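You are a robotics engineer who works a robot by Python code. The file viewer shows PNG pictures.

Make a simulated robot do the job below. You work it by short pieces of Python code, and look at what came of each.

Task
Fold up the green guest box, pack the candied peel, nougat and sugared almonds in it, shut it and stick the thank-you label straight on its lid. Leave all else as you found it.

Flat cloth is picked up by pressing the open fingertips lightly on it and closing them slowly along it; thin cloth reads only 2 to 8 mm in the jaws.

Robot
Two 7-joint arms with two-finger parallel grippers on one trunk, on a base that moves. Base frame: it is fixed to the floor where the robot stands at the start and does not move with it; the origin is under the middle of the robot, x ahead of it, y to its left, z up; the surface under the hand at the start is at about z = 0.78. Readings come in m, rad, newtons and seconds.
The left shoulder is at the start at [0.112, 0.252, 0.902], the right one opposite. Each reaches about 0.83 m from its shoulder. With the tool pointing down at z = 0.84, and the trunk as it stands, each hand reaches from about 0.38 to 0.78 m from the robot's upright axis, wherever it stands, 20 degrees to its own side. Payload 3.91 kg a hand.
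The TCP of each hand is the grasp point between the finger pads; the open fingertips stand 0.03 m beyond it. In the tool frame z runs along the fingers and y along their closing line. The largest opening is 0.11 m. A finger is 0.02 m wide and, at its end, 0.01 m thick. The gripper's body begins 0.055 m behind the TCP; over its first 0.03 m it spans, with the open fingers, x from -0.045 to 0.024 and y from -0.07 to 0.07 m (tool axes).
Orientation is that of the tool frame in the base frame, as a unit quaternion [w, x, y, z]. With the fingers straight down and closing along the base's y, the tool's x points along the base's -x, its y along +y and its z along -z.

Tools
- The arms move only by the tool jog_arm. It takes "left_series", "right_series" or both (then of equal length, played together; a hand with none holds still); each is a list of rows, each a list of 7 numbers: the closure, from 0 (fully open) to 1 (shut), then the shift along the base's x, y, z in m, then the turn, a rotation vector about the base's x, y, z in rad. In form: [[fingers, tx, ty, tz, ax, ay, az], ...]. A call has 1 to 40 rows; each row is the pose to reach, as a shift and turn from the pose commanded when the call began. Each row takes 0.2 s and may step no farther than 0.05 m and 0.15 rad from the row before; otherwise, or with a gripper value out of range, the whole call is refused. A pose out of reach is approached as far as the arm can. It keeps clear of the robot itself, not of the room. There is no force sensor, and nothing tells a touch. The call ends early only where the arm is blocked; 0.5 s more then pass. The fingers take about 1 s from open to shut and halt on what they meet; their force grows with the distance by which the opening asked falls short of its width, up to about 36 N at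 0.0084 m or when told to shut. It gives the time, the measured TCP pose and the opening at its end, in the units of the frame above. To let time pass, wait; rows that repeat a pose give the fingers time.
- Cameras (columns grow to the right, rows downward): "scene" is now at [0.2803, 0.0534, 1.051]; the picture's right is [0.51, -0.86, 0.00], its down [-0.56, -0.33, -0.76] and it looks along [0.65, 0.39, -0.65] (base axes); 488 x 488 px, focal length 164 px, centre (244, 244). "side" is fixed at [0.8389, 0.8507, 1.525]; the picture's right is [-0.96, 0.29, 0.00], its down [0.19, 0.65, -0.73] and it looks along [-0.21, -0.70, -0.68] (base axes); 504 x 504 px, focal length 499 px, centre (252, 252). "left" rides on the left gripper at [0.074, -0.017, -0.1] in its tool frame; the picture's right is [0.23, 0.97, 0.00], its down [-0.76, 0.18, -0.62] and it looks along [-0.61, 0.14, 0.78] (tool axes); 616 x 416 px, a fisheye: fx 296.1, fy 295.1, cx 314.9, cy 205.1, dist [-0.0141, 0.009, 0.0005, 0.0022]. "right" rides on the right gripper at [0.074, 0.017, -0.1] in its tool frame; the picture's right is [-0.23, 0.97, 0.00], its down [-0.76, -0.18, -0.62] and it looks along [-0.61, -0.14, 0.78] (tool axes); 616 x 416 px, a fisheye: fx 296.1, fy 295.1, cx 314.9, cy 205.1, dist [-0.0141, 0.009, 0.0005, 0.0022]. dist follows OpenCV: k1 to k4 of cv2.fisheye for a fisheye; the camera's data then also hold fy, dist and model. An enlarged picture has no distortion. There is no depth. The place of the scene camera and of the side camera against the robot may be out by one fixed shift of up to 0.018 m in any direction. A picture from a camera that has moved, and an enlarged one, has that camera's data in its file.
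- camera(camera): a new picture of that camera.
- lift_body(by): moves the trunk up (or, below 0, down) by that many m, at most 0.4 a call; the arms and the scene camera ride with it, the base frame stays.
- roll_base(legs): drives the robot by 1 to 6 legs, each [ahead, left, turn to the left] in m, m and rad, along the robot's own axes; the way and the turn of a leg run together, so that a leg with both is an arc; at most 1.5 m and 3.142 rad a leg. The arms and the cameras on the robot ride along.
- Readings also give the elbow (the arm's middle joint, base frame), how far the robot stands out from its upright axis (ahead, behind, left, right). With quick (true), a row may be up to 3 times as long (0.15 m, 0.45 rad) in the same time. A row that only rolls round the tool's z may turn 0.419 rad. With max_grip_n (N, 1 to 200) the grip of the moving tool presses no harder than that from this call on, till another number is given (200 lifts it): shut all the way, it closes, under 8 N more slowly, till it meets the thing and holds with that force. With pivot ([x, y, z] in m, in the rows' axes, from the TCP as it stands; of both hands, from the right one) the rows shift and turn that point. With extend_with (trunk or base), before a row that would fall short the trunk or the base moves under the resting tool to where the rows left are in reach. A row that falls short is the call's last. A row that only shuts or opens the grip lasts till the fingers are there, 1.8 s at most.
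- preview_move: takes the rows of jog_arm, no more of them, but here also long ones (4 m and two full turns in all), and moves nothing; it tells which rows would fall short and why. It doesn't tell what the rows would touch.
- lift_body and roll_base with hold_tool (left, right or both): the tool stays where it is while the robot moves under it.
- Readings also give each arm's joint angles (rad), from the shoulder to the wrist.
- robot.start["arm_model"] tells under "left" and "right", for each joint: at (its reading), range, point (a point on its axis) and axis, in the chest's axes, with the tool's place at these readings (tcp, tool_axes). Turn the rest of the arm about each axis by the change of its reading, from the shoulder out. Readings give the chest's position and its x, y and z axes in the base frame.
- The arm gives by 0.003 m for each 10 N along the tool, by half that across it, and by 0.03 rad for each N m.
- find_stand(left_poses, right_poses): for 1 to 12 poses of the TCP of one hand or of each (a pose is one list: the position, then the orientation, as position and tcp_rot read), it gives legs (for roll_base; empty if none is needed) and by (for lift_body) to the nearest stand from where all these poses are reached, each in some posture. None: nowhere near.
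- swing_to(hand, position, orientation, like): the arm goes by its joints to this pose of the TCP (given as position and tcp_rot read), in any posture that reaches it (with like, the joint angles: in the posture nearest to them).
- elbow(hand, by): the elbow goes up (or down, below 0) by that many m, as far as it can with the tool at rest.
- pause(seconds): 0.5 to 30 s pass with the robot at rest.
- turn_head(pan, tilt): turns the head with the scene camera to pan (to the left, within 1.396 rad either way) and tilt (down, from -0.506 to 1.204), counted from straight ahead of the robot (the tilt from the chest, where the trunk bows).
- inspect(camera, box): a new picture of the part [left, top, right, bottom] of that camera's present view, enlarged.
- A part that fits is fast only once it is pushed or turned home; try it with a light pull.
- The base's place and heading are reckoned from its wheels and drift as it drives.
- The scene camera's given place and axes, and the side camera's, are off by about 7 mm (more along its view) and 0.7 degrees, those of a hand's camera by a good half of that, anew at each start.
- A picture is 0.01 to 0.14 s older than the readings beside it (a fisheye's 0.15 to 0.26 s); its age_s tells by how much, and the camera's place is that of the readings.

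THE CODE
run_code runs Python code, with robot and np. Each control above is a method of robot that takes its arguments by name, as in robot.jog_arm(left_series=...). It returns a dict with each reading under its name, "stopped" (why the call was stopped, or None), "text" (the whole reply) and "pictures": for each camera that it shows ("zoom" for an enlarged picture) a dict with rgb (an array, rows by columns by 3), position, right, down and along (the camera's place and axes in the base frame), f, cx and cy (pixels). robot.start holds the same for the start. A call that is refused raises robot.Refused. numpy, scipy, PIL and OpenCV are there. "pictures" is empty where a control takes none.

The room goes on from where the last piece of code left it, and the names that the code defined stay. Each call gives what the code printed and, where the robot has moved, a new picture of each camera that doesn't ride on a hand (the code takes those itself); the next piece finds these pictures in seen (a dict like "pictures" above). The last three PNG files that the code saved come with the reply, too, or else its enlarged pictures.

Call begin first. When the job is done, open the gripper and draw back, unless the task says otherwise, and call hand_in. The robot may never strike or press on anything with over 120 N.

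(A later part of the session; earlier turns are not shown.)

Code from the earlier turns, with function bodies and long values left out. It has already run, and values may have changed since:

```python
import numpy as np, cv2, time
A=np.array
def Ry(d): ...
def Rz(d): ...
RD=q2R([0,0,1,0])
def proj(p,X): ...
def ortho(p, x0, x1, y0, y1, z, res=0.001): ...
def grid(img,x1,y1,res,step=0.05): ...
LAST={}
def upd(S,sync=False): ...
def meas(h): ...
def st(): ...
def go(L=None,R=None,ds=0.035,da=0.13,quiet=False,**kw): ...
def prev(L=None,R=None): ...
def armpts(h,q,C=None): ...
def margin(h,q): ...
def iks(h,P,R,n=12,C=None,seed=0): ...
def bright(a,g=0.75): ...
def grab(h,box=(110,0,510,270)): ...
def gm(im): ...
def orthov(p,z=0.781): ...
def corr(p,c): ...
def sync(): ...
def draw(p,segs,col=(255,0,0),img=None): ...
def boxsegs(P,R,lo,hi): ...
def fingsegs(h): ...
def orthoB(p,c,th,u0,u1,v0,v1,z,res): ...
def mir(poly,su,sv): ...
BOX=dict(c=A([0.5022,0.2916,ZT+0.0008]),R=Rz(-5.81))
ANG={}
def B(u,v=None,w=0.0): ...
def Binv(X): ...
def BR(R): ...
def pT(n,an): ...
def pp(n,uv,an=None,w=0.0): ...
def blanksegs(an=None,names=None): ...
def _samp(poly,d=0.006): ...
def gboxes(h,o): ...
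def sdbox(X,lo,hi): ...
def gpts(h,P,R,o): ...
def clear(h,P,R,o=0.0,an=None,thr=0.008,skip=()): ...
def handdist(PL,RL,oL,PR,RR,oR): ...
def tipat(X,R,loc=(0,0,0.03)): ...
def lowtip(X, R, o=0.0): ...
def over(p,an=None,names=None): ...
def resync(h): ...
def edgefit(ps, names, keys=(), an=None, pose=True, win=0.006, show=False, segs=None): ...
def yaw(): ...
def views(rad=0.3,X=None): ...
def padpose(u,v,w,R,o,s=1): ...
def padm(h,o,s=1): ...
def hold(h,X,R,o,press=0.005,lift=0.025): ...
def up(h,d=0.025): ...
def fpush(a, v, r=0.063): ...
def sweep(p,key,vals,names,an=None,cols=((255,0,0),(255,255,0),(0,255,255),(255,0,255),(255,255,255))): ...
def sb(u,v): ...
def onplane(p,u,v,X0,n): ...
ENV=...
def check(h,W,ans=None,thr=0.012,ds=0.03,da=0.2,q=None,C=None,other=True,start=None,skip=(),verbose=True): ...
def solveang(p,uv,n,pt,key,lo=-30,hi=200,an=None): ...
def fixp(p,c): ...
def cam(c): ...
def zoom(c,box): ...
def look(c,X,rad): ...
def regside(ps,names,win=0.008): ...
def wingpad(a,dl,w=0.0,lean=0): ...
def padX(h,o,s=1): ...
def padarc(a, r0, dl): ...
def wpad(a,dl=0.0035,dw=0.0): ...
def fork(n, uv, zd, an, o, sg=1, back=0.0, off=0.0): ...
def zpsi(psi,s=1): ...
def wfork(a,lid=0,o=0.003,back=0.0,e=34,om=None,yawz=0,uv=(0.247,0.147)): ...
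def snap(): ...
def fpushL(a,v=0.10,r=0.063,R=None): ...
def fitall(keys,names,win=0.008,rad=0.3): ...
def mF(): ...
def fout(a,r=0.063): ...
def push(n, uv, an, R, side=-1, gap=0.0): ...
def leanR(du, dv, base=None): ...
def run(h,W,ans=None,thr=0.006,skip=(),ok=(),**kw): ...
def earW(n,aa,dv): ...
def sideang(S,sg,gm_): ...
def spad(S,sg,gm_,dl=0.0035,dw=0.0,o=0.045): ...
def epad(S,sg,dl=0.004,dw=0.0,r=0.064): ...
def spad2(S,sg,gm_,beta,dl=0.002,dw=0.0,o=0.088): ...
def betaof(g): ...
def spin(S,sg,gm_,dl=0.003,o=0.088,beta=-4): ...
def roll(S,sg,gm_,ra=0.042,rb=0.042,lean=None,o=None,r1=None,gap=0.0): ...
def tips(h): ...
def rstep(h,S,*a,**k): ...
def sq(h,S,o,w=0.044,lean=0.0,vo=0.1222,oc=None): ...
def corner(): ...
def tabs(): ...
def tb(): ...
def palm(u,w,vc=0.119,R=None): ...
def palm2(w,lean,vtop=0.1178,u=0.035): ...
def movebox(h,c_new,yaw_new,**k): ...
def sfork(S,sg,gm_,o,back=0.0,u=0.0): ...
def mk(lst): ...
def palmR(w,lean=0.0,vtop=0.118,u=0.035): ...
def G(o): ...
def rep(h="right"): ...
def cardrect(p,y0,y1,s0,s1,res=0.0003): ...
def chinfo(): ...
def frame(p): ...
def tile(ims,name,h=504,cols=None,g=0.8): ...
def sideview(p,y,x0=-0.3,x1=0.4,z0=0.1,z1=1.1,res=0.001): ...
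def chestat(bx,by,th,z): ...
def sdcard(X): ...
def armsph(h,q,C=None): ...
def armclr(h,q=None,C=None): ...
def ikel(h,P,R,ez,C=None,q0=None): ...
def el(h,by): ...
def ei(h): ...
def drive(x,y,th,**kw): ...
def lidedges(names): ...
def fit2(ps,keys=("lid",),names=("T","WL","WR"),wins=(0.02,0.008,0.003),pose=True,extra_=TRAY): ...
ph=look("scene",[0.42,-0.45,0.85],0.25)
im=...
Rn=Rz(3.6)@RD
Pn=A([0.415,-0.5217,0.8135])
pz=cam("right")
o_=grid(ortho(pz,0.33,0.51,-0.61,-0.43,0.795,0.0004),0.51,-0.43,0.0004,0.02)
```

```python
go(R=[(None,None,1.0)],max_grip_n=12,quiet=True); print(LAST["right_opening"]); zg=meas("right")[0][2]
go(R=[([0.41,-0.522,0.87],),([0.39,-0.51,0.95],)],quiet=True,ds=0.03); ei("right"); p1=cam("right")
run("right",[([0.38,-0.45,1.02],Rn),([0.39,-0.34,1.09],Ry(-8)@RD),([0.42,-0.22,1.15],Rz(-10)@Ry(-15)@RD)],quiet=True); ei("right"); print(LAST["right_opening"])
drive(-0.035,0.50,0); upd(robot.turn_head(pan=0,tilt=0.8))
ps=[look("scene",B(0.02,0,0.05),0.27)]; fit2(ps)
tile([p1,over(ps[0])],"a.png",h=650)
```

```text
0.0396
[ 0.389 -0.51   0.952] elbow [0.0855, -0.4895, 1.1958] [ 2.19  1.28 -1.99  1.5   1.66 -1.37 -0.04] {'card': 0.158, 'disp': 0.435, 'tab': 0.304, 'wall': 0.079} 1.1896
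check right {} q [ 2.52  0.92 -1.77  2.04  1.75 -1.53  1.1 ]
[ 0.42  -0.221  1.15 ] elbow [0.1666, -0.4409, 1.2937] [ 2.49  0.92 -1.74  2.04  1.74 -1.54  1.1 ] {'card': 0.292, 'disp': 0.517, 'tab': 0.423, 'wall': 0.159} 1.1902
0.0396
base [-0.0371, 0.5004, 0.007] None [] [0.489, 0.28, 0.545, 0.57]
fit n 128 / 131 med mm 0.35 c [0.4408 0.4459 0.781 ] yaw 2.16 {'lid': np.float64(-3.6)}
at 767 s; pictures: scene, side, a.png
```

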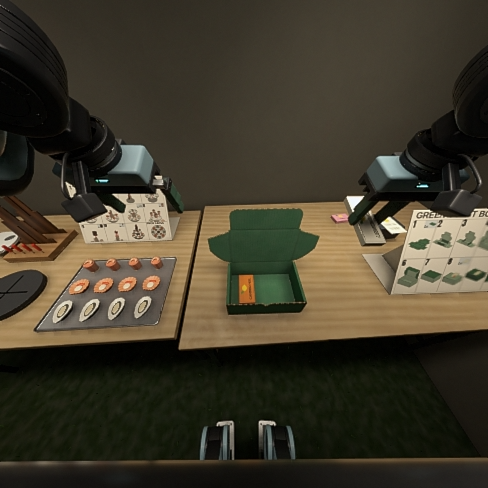

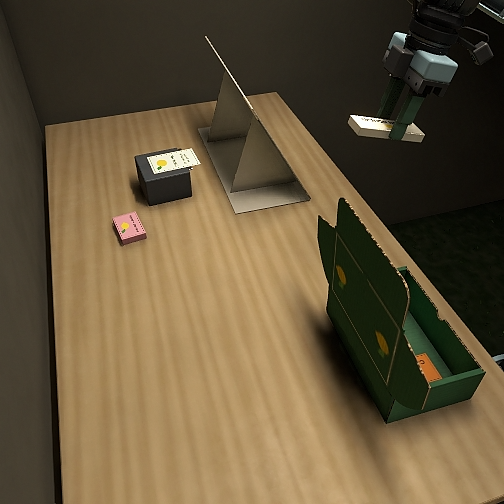

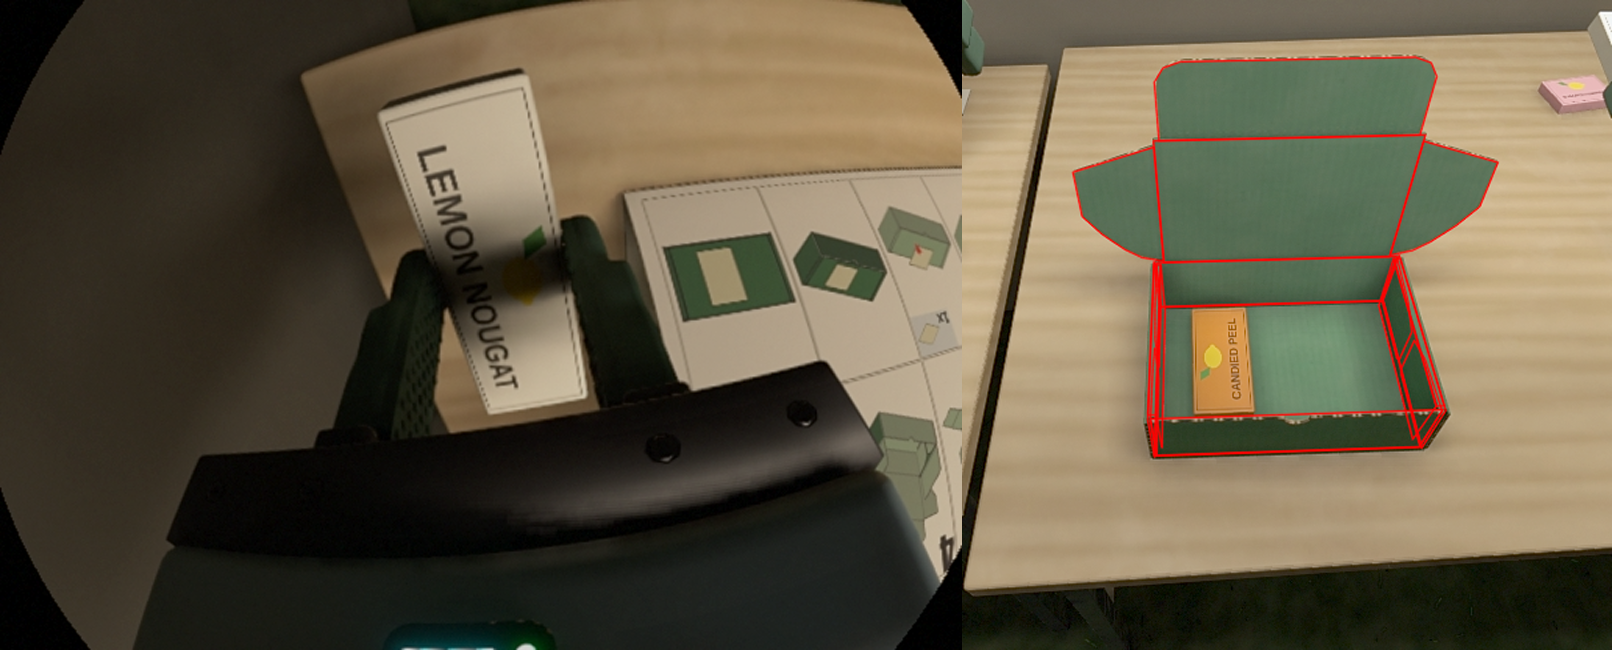

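```python
Rb=BR(RD); wt=zg-0.780+0.0012
W=[(B(-0.04,-0.10,0.30),BR(Ry(-8)@RD)),(B(-0.02,-0.02,0.22),Rb),(B(0.003,-0.007,0.13),Rb)]
run("right",W); 
def boxortho(p,w,res=0.0004,ur=0.1,vr=0.14):
    us=np.arange(ur,-ur,-res); vs=np.arange(vr,-vr,-res); U,V=np.meshgrid(us,vs,indexing="ij")
    uv=proj(p,B(np.stack([U,V,np.full_like(U,w)],-1))).astype(np.float32)
    return grid(cv2.remap(p["rgb"],uv[...,0],uv[...,1],cv2.INTER_CUBIC),ur,vr,res,0.02)
pr=cam("right")
tile([boxortho(pr,0.001),boxortho(pr,0.13-wt+0.015)],"a.png",h=650)
```

```text
check right {} q [ 2.02  0.34 -1.91  1.66  1.61 -1.25  1.26]
L [0.4272 0.7041 1.1705] err mm [-0.4  0.5  0.3] rot deg [0. 0. 0.] open 0.1099 q [ 2.06  0.8  -1.17  2.09  1.44 -1.82  1.22]
R [0.445  0.4381 0.9107] err mm [ 0.9 -1.  -0.3] rot deg [-0.3  0.1 -0.1] open 0.0396 q [ 2.02  0.34 -1.91  1.65  1.61 -1.26  1.26]
at 770 s; pictures: scene, side, a.png
```

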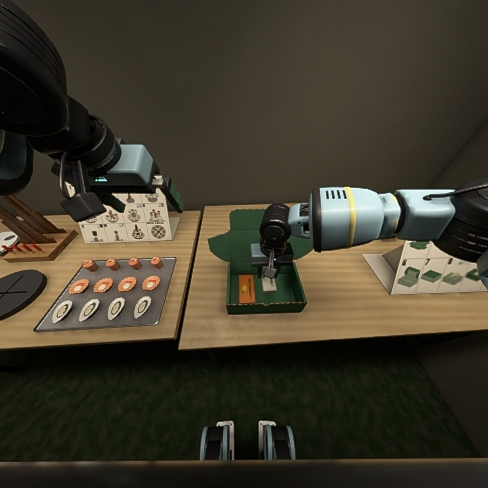

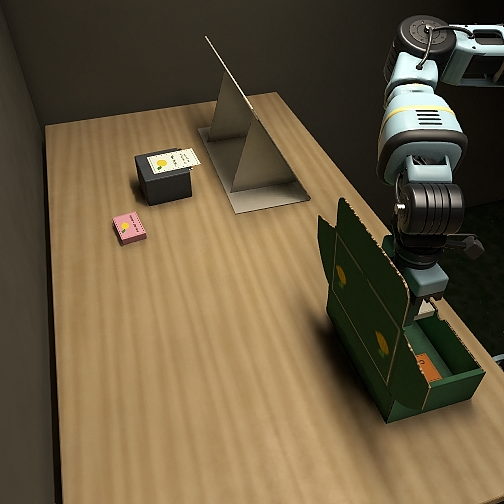

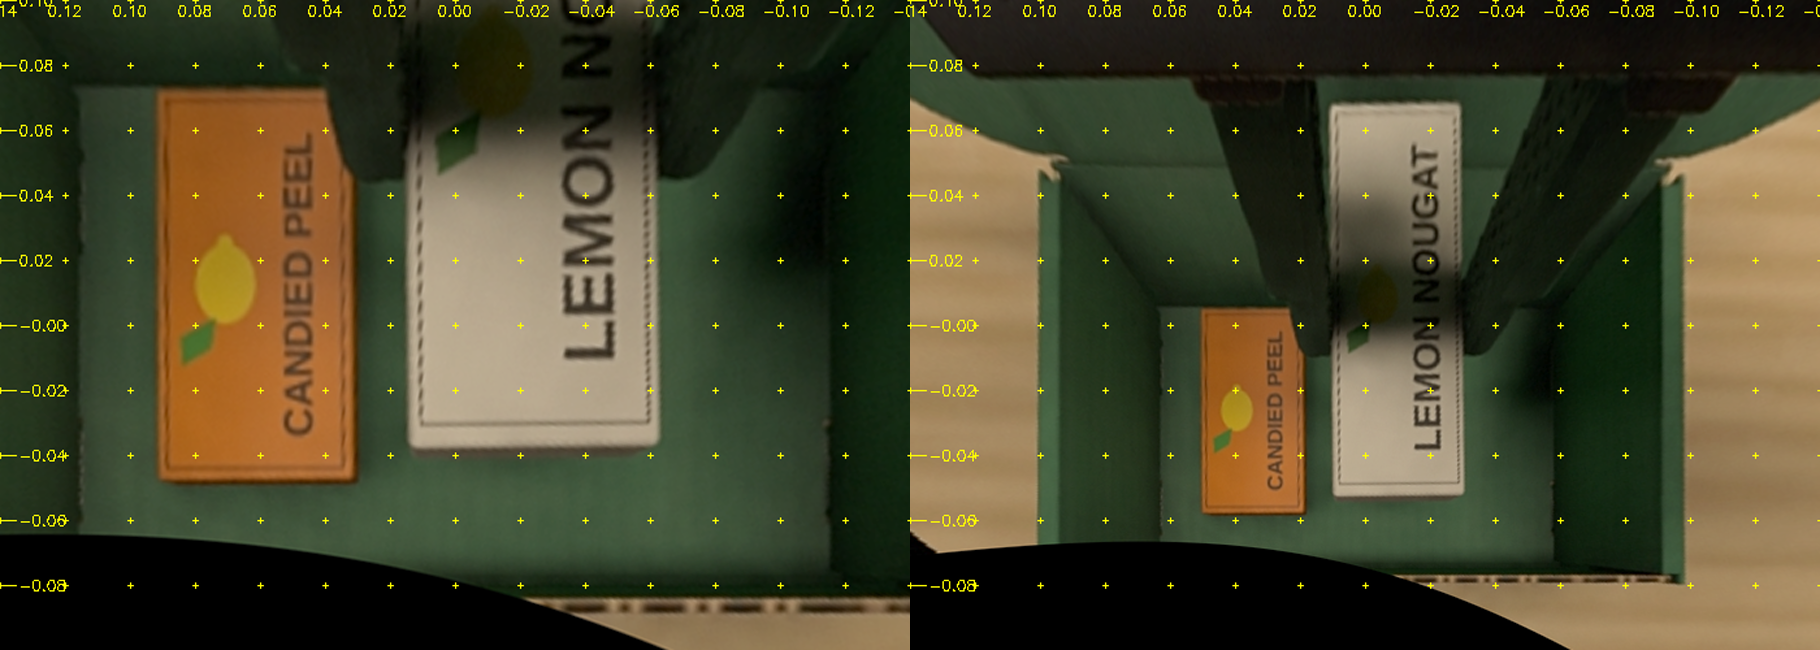

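```python
go(R=[(B(0.001,-0.007,0.06),Rb)],quiet=True,ds=0.025); go(R=[(B(0.001,-0.007,wt-0.0005),Rb)],ds=0.01,quiet=True); rep()
go(R=[(None,None,G(0.046))],quiet=True); rep()
go(R=[(B(0.001,-0.007,0.13),Rb)],quiet=True,ds=0.025)
go(R=[(None,None,0.0)],quiet=True); p1=cam("right")
run("right",[(B(-0.02,-0.03,0.22),Rb),(B(-0.02,-0.14,0.30),BR(Ry(-8)@RD)),([0.43,0.27,1.14],Ry(-15)@RD)],quiet=True)
tile([boxortho(p1,0.016),over(look("scene",B(0,0,0.06),0.18))],"a.png",h=650)
```

```text
(array([0.0123, 0.0068]), array([-0.0273,  0.0068]), 0.0396) err [ 1.7 -0.4  2.2] rot [-0.1  0.2 -0.1]
(array([0.0136, 0.0053]), array([-0.0318,  0.0053]), 0.0454) err [ 2.1 -2.   0.7] rot [-0.1  0.1 -0.1]
check right {} q [ 2.45  0.9  -1.74  2.02  1.71 -1.52  1.1 ]
at 778 s; pictures: scene, side, a.png
```

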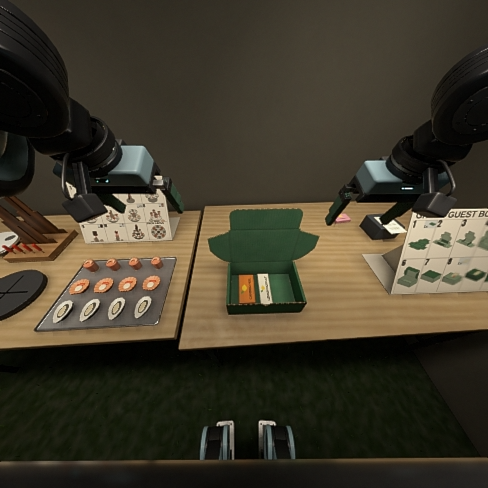

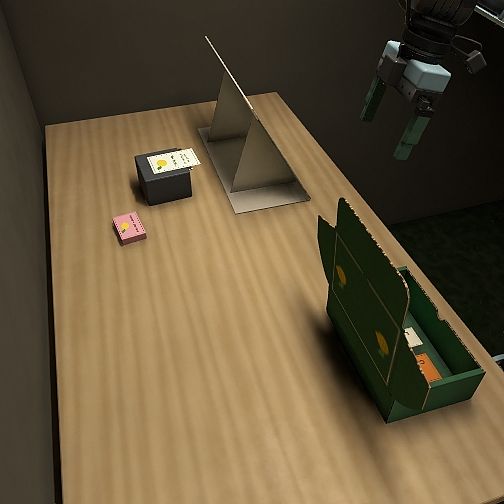

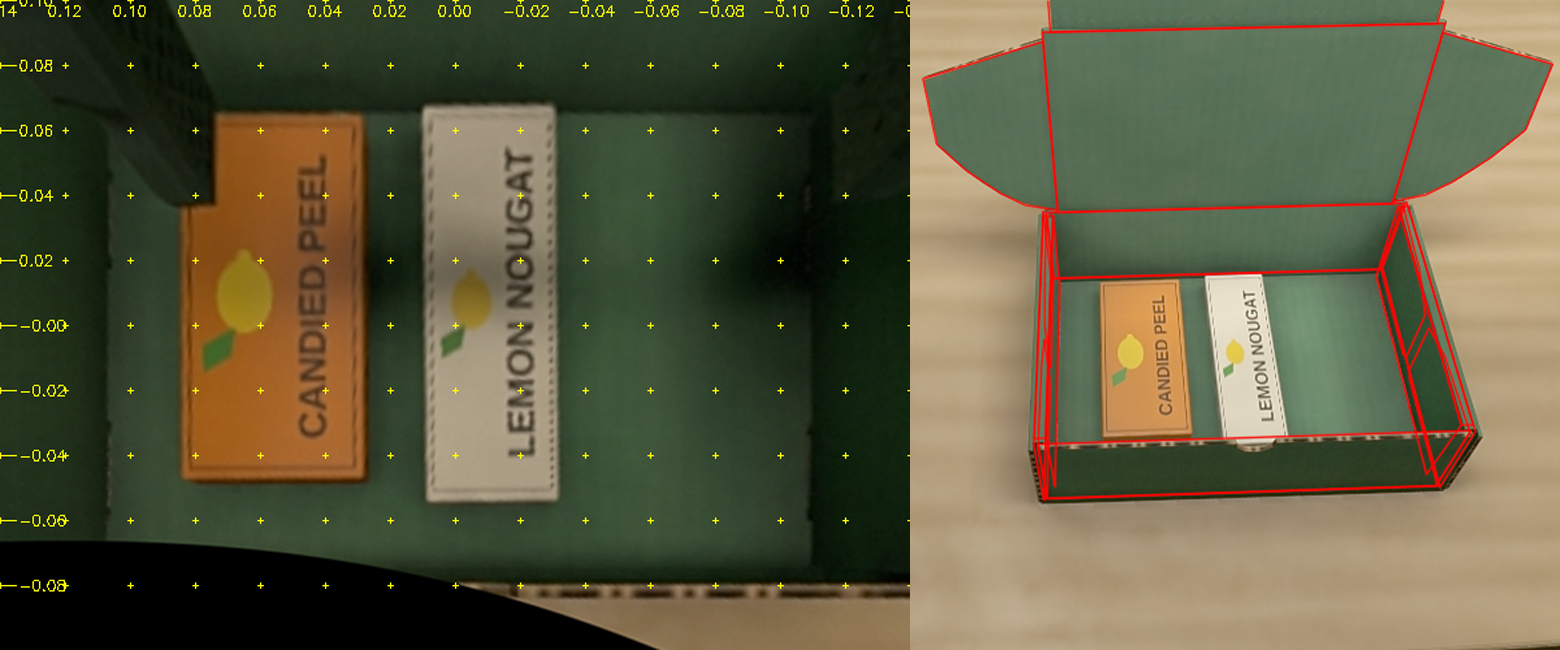

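```python
go(R=[([0.42,0.29,1.17],Ry(-22)@RD)],quiet=True)
drive(0.02,0.05,-20); drive(0.17,0.05,-20); upd(robot.turn_head(pan=0.35,tilt=0.65)); ei("left"); ei("right")
ps=[look("scene",B(0.02,0,0.08),0.27)]; fit2(ps)
pz=look("scene",[0.80,-0.05,0.80],0.2)
tile([over(ps[0]),grid(ortho(pz,0.70,0.95,-0.15,0.10,0.80,0.0004),0.95,0.10,0.0004,0.02)],"a.png",h=650)
```

```text
base [0.0176, 0.0494, -0.352] None [] [0.489, 0.28, 0.544, 0.557]
base [0.1744, 0.0445, -0.355] None [] [0.488, 0.28, 0.544, 0.556]
[0.679 0.076 1.17 ] elbow [0.6161, 0.3858, 1.22] [ 2.06  0.8  -1.16  2.09  1.45 -1.83  1.22] {'card': 0.265, 'disp': 0.487, 'tab': 0.353, 'wall': 0.344} 1.1884
[ 0.528 -0.312  1.171] elbow [0.2381, -0.5003, 1.3132] [ 2.55  0.87 -1.73  2.08  1.69 -1.52  1.2 ] {'card': 0.261, 'disp': 0.486, 'tab': 0.391, 'wall': 0.104} 1.1884
fit n 4 / 131 med mm 0.04 c [0.437  0.4464 0.781 ] yaw 3.26 {'lid': np.float64(-3.8)}
at 787 s; pictures: scene, side, a.png
```

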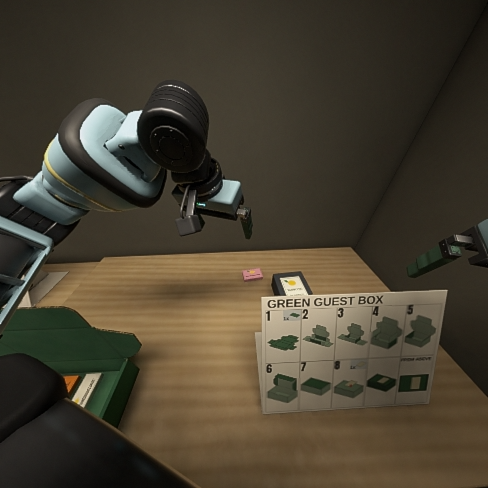

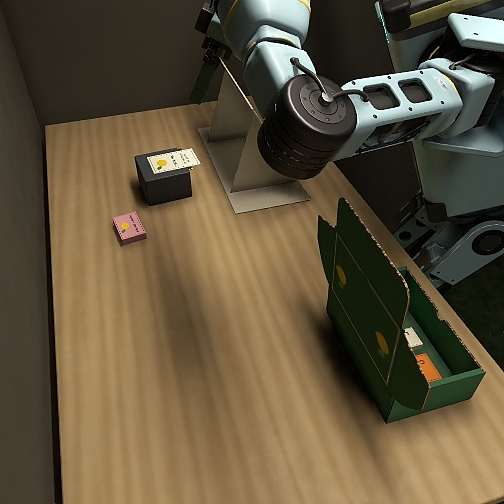

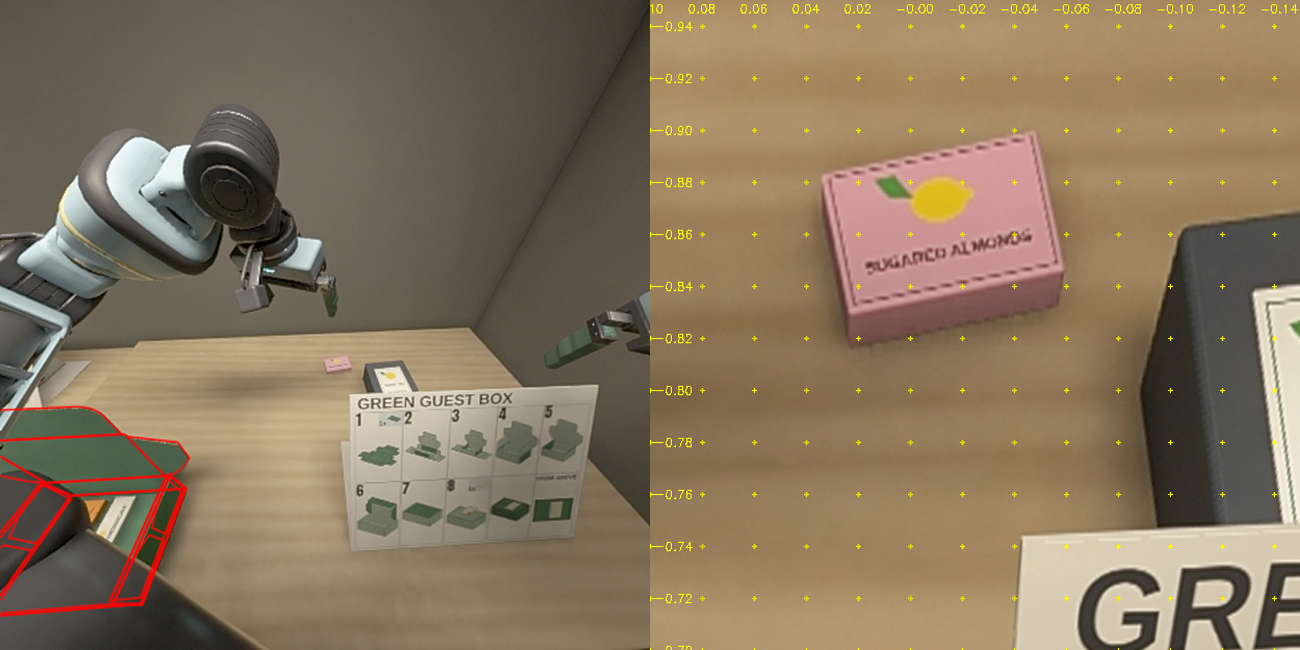

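```python
DISP=dict(c=A([0.762,-0.163]),yaw=8.0)
ENV["disp"]=lambda X:sdbox((X-[DISP["c"][0],DISP["c"][1],0])@Rz(DISP["yaw"]),(-0.062,-0.066,0.7),(0.062,0.066,0.854))
Ra=Rz(10.5)@Ry(-12)@RD; Pa=lowtip(A([0.865,-0.012,0.7835]),Ra)
W=[([0.76,0.03,1.05],Ra,0.0),([0.82,0.0,0.93],Ra),(Pa+[0,0,0.05],),(Pa,)]
check("left",W,thr=0.04); prev(L=W)
run("left",W[:2]); ei("left")
pz=cam("left")
im=draw(pz,boxsegs(A([*DISP["c"],0]),Rz(DISP["yaw"]),(-0.062,-0.066,0.78),(0.062,0.066,0.854)),img=bright(pz))
tile([im,grid(ortho(look("left",[0.865,-0.012,0.8],0.09),0.78,0.95,-0.10,0.07,0.80,0.0003),0.95,0.07,0.0003,0.02)],"a.png",h=650)
```

```text
check left {'ik': (0.0198, 2), 'jlim': (0.0367, 0), 'hand-disp': (0.0251, 3), 'hand-tab': (0.0307, 3)} q [ 1.62  0.22 -1.46  0.79  1.11 -1.27  1.16]
every row is in reach
check left {} q [ 1.75  0.43 -1.42  1.27  1.17 -1.53  1.37]
L [ 0.8209 -0.0003  0.9295] err mm [ 0.9 -0.3 -0.5] rot deg [0.3 0.  0. ] open 0.1099 q [ 1.77  0.43 -1.46  1.26  1.19 -1.52  1.36]
R [ 0.5281 -0.3116  1.1709] err mm [ 0.8 -0.2 -0.8] rot deg [0. 0. 0.] open 0.1101 q [ 2.55  0.87 -1.73  2.08  1.69 -1.52  1.2 ]
[ 0.821 -0.     0.93 ] elbow [0.6368, 0.2633, 1.1273] [ 1.77  0.43 -1.46  1.26  1.19 -1.52  1.36] {'card': 0.15, 'disp': 0.218, 'tab': 0.272, 'wall': 0.198} 1.1884
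at 790 s; pictures: scene, side, a.png
```

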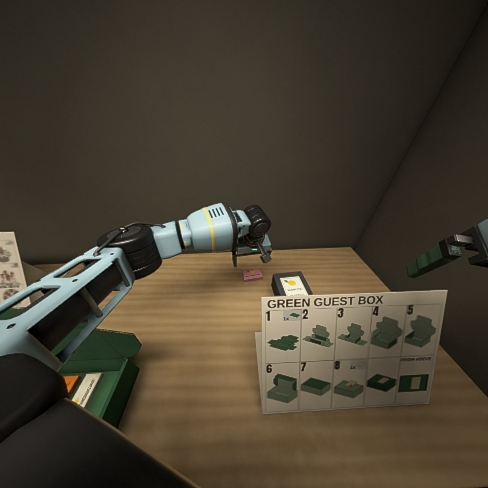

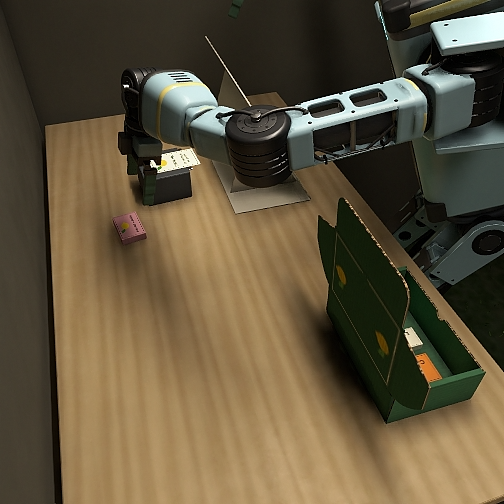

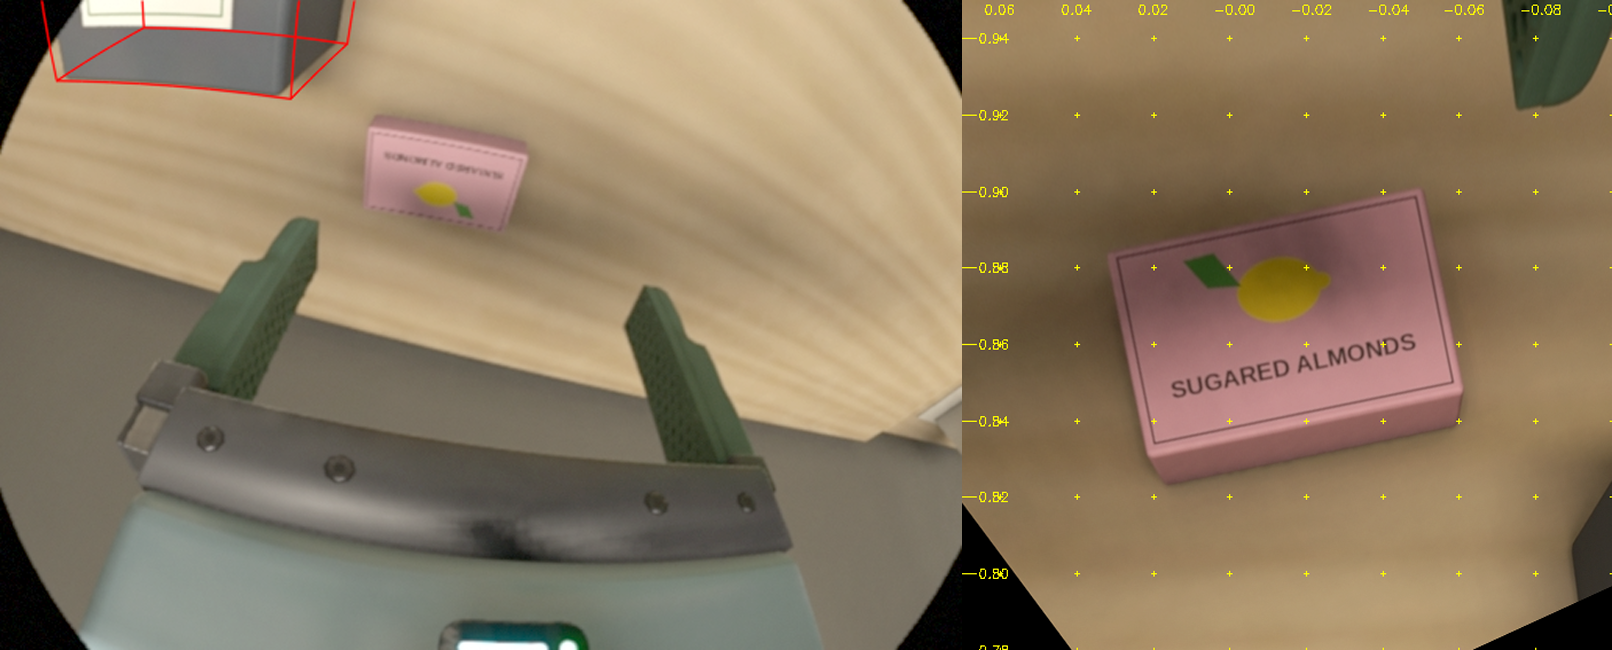

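```python
Ra=Rz(11.6)@Ry(-12)@RD; Pa=lowtip(A([0.868,-0.014,0.7835]),Ra)
run("left",[(Pa+[0,0,0.05],Ra,G(0.102))],quiet=True); ei("left")
go(L=[(Pa,)],ds=0.02,quiet=True); ei("left"); p1=cam("left")
go(L=[(None,None,1.0)],max_grip_n=12,quiet=True); print(LAST["left_opening"]); Pa_m=meas("left")[0]; st()
go(L=[(Pa+[0,0,0.06],),([0.82,0.01,0.95],)],quiet=True); print(LAST["left_opening"]); ei("left")
tile([p1,cam("left")],"a.png",h=600)
```

```text
check left {} q [ 1.7   0.26 -1.48  0.87  1.16 -1.35  1.21]
[ 0.863 -0.015  0.865] elbow [0.6237, 0.2071, 1.0984] [ 1.69  0.25 -1.46  0.86  1.15 -1.36  1.19] {'card': 0.143, 'disp': 0.151, 'tab': 0.213, 'wall': 0.157} 1.1884
[ 0.862 -0.015  0.815] elbow [0.6162, 0.1901, 1.0764] [ 1.62  0.19 -1.46  0.73  1.12 -1.27  1.15] {'card': 0.13, 'disp': 0.104, 'tab': 0.164, 'wall': 0.157} 1.1884
0.0844
L [ 0.862  -0.0146  0.8156] err mm [0.1 0.7 0.7] rot deg [ 0.3  0.3 -0.1] open 0.0844 q [ 1.62  0.19 -1.45  0.73  1.12 -1.27  1.14]
R [ 0.528  -0.3116  1.1707] err mm [ 0.7 -0.2 -1. ] rot deg [0. 0. 0.] open 0.1101 q [ 2.55  0.87 -1.73  2.08  1.69 -1.52  1.2 ]
0.0844
[0.82 0.01 0.95] elbow [0.637, 0.2727, 1.1338] [ 1.79  0.46 -1.43  1.3   1.21 -1.56  1.38] {'card': 0.162, 'disp': 0.24, 'tab': 0.287, 'wall': 0.199} 1.1881
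at 795 s; pictures: scene, side, a.png
```

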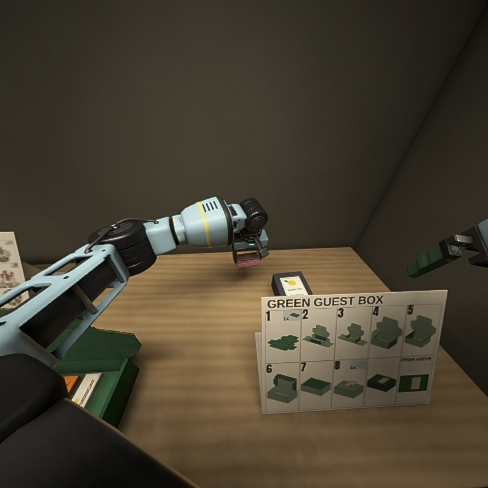

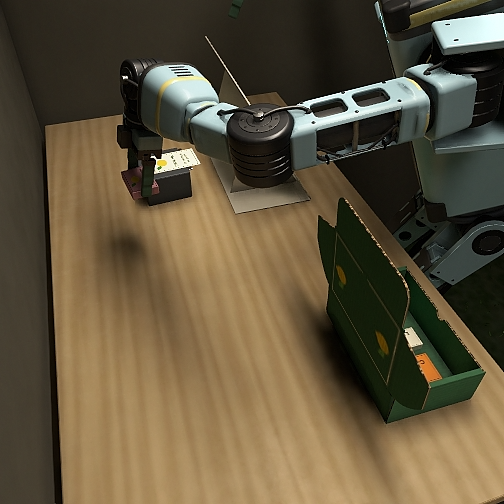

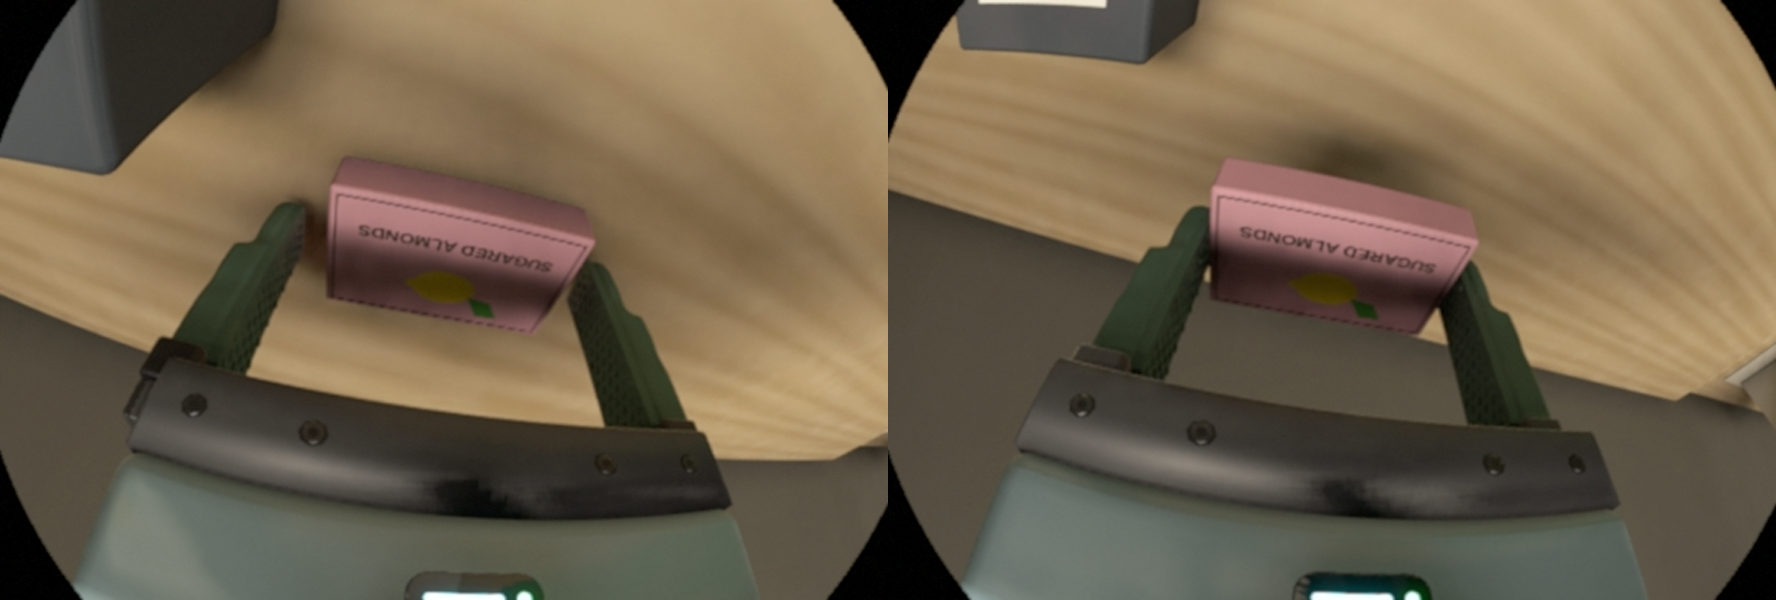

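```python
Oa=Ra.T@(A([0.866,-0.0145,0.780])-Pa_m)
run("left",[([0.76,0.04,1.06],Rz(-5)@Ry(-14)@RD),([0.69,0.07,1.17],Rz(-20)@Ry(-22)@RD)],quiet=True); ei("left")
drive(0.02,0.08,-20); drive(-0.03,0.36,0); upd(robot.turn_head(pan=0,tilt=0.8))
ps=[look("scene",B(0.02,0,0.05),0.27)]; fit2(ps)
Rq=BR(Rz(-90)@Ry(-12)@RD); Pq=B(0.002,-0.0635,0.001)-Rq@Oa; print(Binv(Pq))
W=[(B(-0.03,0.08,0.30),BR(Rz(-45)@Ry(-15)@RD)),(B(-0.02,-0.02,0.22),Rq),(Pq+[-0.004,0,0.10],Rq)]
check("left",W+[(Pq,Rq,G(0.092))],thr=0.015); prev(L=W)
tile([over(ps[0])],"a.png",h=650)
```

```text
check left {} q [ 2.1   0.77 -1.21  2.01  1.49 -1.82  1.19]
[0.691 0.072 1.17 ] elbow [0.6144, 0.3826, 1.2385] [ 2.12  0.78 -1.26  2.    1.5  -1.78  1.19] {'card': 0.267, 'disp': 0.478, 'tab': 0.359, 'wall': 0.342} 1.1909
base [0.017, 0.0837, -0.346] None [] [0.499, 0.28, 0.538, 0.556]
base [-0.0313, 0.3587, 0.01] None [] [0.5, 0.28, 0.538, 0.556]
fit n 131 / 131 med mm 0.32 c [0.4387 0.4501 0.781 ] yaw 2.56 {'lid': np.float64(-3.6)}
[ 0.0027 -0.0596  0.0366]
check left {'B-sh+': (0.0118, 3), 'lid-sh+': (0.0118, 3), 'lid-body': (0.0093, 3), 'base-tip+': (0.0056, 3), 'base-tip-': (0.0056, 3), 'B-body': (0.0112, 3)} q [ 1.55  0.37 -1.58  1.57  1.26 -1.23 -0.32]
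every row is in reach
at 804 s; pictures: scene, side, a.png
```

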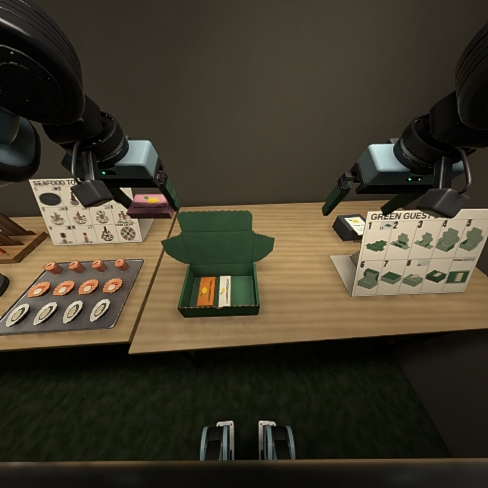

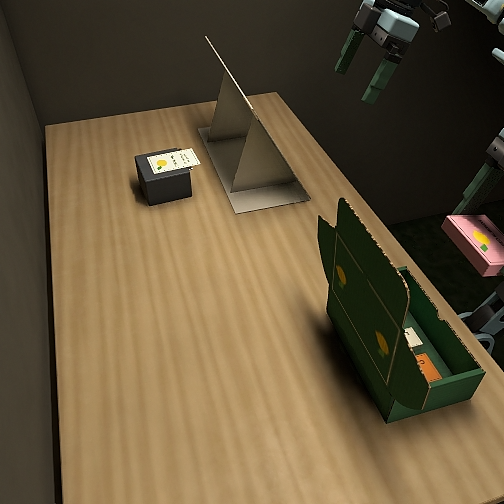

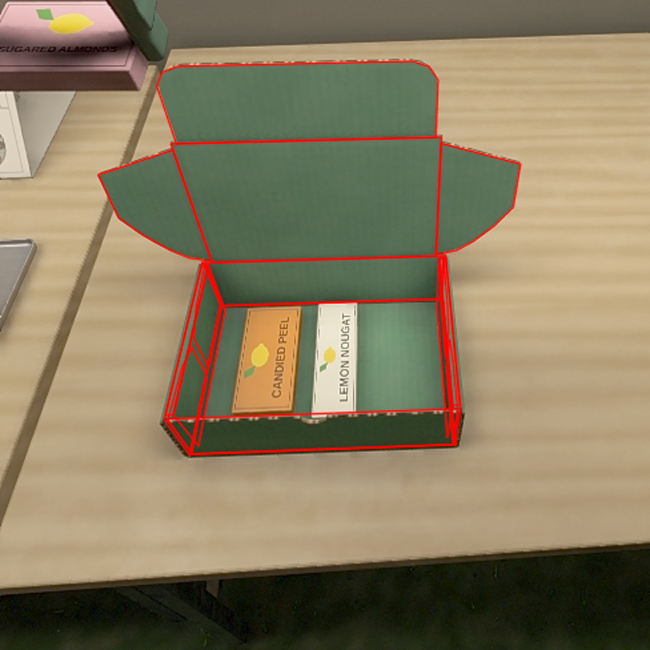

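```python
Pq=B(-0.001,-0.0635,0.001)-Rq@Oa
W[-1]=(Pq+[0,0,0.10],Rq)
run("left",W,quiet=True); go(L=[(Pq+[0,0,0.035],)],ds=0.025); 
pl=cam("left")
tile([boxortho(pl,0.016),boxortho(pl,0.056),],"a.png",h=650)
tile([over(look("scene",B(0,0,0.06),0.16))],"b.png",h=650)
```

```text
check left {} q [ 1.69  0.4  -1.49  1.71  1.39 -1.38 -0.24]
L [0.4406 0.3915 0.8527] err mm [-0.5  0.9  0.1] rot deg [-0.2  0.1 -0.1] open 0.0844 q [ 1.59  0.39 -1.54  1.65  1.29 -1.29 -0.28]
R [0.4285 0.1493 1.17  ] err mm [ 0.5  2.  -1.1] rot deg [0. 0. 0.] open 0.1101 q [ 2.54  0.87 -1.74  2.08  1.68 -1.51  1.2 ]
at 809 s; pictures: scene, side, a.png, b.png
```

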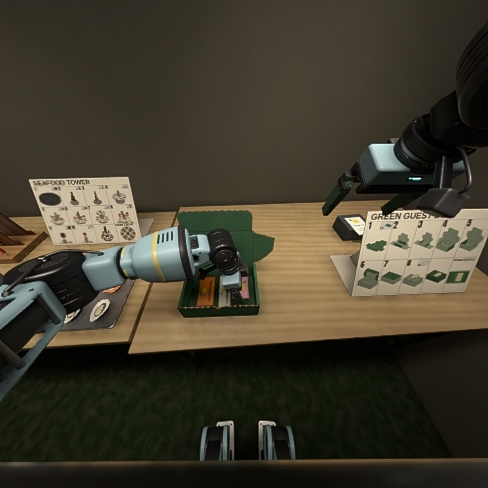

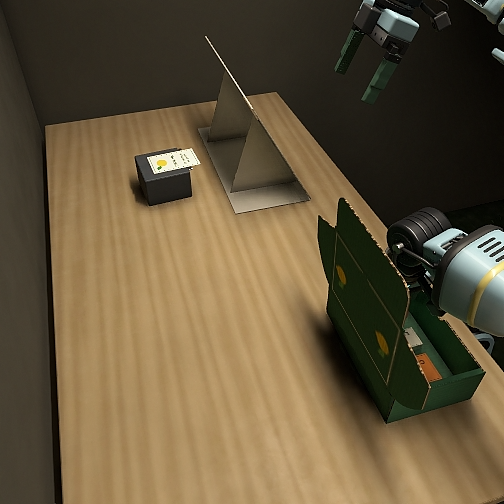

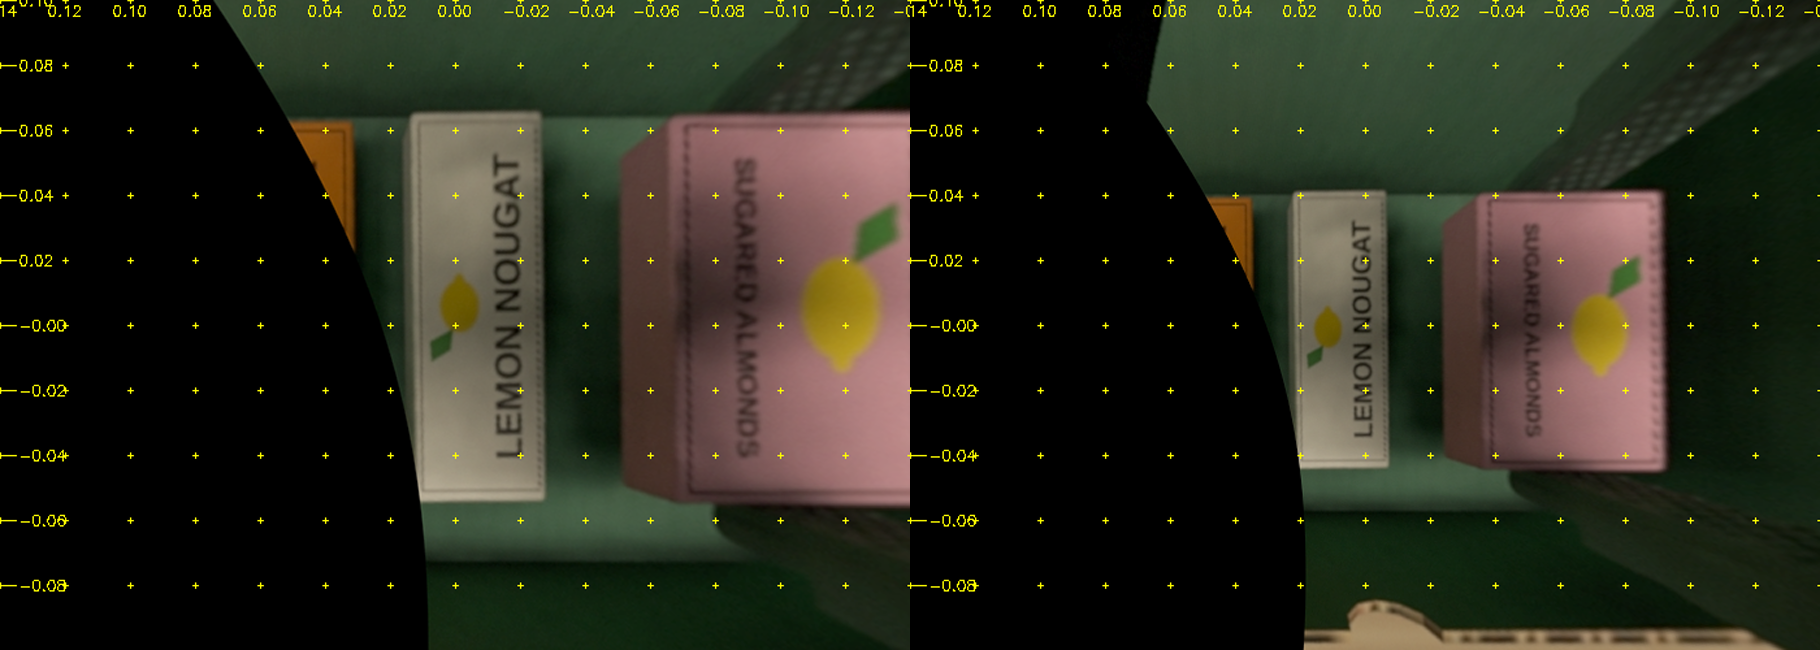

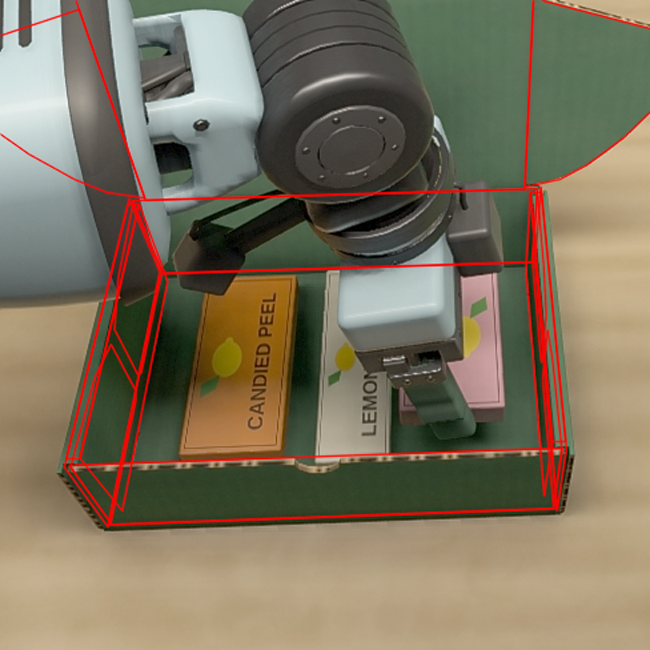

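```python
Pq=B(-0.001,-0.0615,0.0006)-Rq@Oa
go(L=[(Pq,)],ds=0.012,quiet=True); rep("left")
go(L=[(None,None,G(0.094))],quiet=True); rep("left")
go(L=[(Pq+[-0.003,0.002,0.10],)],ds=0.025,quiet=True)
run("left",[(B(-0.03,0.04,0.22),Rq),(B(-0.04,0.2,0.24),BR(Rz(-60)@Ry(-12)@RD))],quiet=True)
ps=[look("scene",B(0.02,0,0.05),0.27)]; fit2(ps)
tile([over(ps[0]),look("scene",B(0,0,0.04),0.15)],"a.png",h=750)
```

```text
(array([-0.0632,  0.0087]), array([-0.0631,  0.0086]), 0.0844) err [-1.2  0.6  1.8] rot [-0.  -0.1 -0.1]
(array([-0.0627,  0.0073]), array([-0.0626,  0.0072]), 0.0943) err [-0.7  1.1  0.4] rot [-0.  -0.1 -0.1]
check left {} q [ 1.78  1.19 -1.29  2.15  1.59 -1.5  -0.05]
fit n 131 / 131 med mm 0.3 c [0.4389 0.45   0.781 ] yaw 2.53 {'lid': np.float64(-3.6)}
at 815 s; pictures: scene, side, a.png
```

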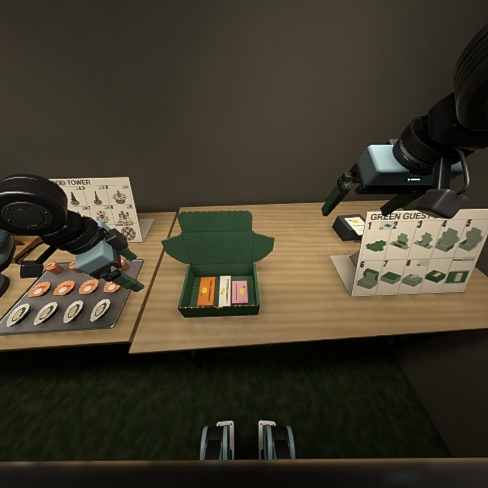

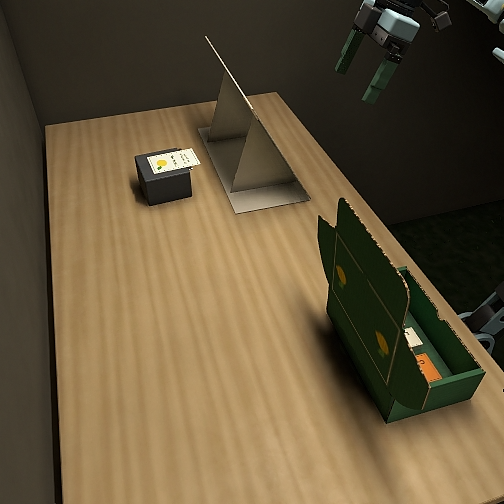

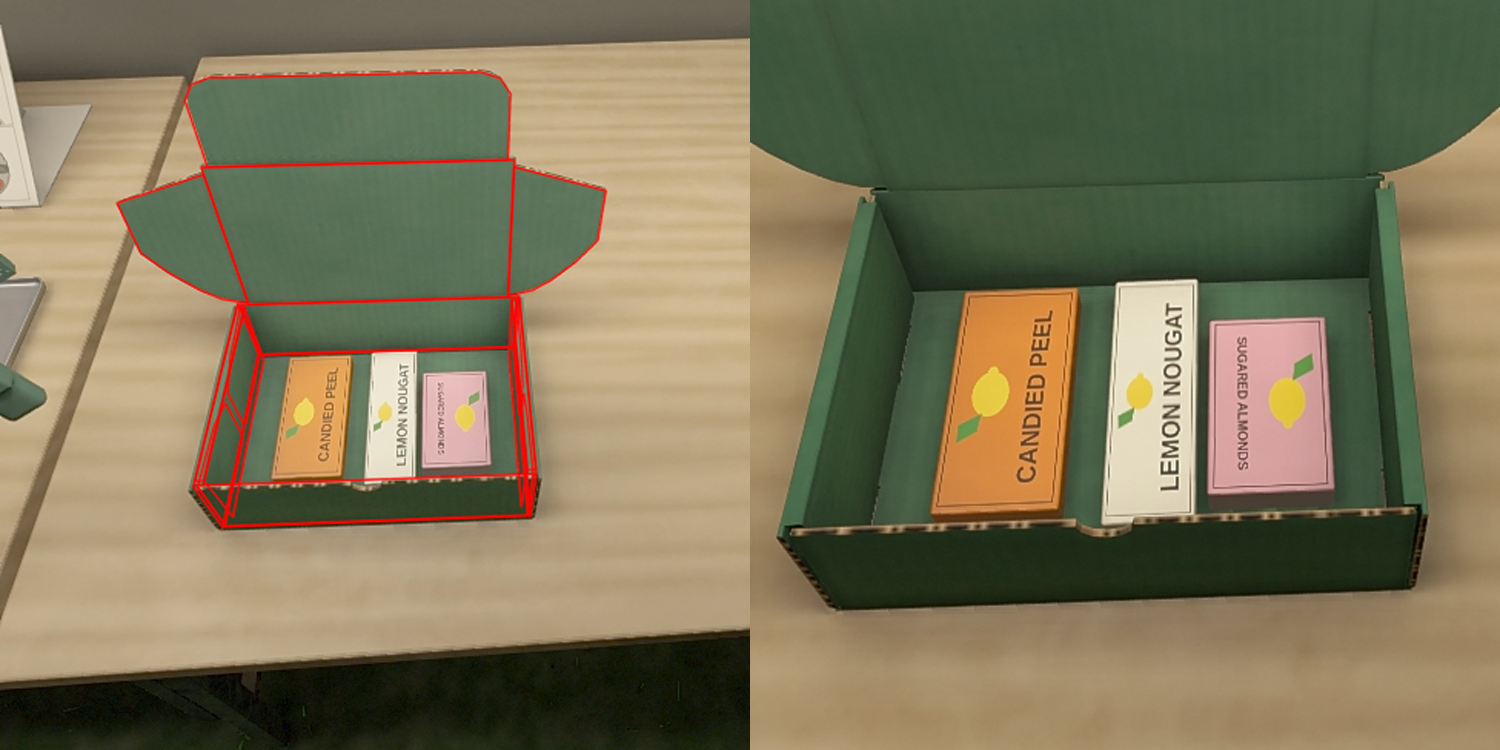

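```python
def wpose(S,phi,lid,o=None,back=0.0,beta=12,s_=0.103,d_=0.043):
    s=1 if S=="L" else -1; an={**ANG,"lid":lid,"W"+S:phi}; Rp,t=pT("W"+S,an); Rw=BOX["R"]@Rp; b=np.radians(beta)
    z=Rw@A([-np.cos(b),-s*np.sin(b),0]); x=Rw@A([-np.sin(b),s*np.cos(b),0]); R=np.c_[x,np.cross(z,x),z]
    return (tipat(pp("W"+S,(0.156+s_,s*(0.1105+d_)),an),R,(0,0,0.03+back)),R,None if o is None else G(o))
l0=ANG["lid"]; ANG["WR"]=0
seq=[(0,l0),(30,l0),(60,l0),(97,0),(97,25),(95,52)]
for bx,z in [(-0.08,1.19),(-0.12,1.19),(-0.12,1.14)]:
    C=chestat(bx,0.43,2.5,z); print(bx,z)
    for h,S in (("left","L"),("right","R")):
        w0=wpose(S,0,l0,0.03,0.06); q,e=ikel(h,w0[0],w0[1],1.22,C,[2.0,0.8,-1.5,1.6,1.5,-1.4,0]); print(h,np.round(q,2),e)
        W=[wpose(S,a,b,0.003) for a,b in seq]; AN=[{"lid":b,"WL":a,"WR":a} for a,b in seq]
        check(h,W,AN,q=q,C=C,other=False,start=w0,thr=0.015,skip=("W"+S,))
for a,b in seq: print(handdist(*wpose("L",a,b)[:2],0.003,*wpose("R",a,b)[:2],0.003))
```

```text
-0.08 1.19
left [ 2.07  0.45 -1.64  1.11  1.88 -1.53 -0.91] 5.490110780255177e-07
check left {'T-motor': (0.0135, 3)} q [ 1.86  0.4  -2.2   2.19  0.09 -1.67  2.24]
right [ 2.07  0.46 -1.64  1.11  1.88 -1.53 -0.92] 5.495964977107011e-07
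check right {'T-motor': (0.0136, 3)} q [ 1.86  0.42 -2.2   2.2   0.07 -1.66  2.23]
-0.12 1.19
left [ 2.07  0.29 -1.67  0.77  1.91 -1.57 -1.09] 1.1237874957790236e-06
check left {'T-motor': (0.0135, 3)} q [ 1.92  0.38 -2.22  2.07  0.14 -1.54  2.25]
right [ 2.07  0.31 -1.67  0.77  1.92 -1.57 -1.1 ] 1.116797934228096e-06
check right {'T-motor': (0.0136, 3)} q [ 1.91  0.42 -2.21  2.09  0.11 -1.53  2.23]
-0.12 1.14
left [ 2.35  0.33 -1.9   0.89  2.15 -1.54 -1.05] 1.0929424930146895e-06
check left {'T-motor': (0.0135, 3)} q [ 2.41  0.14 -2.48  2.22  0.4  -1.48  2.62]
right [ 2.35  0.35 -1.9   0.89  2.15 -1.54 -1.07] 1.086250655011508e-06
check right {'T-motor': (0.0136, 3)} q [ 2.4   0.19 -2.48  2.24  0.37 -1.49  2.59]
(0.254, 'motor')
(0.226, 'w2')
(0.158, 'body')
(0.082, 'body')
(0.082, 'body')
(0.089, 'body')
at 815 s; pictures: none, as the robot has not moved
```

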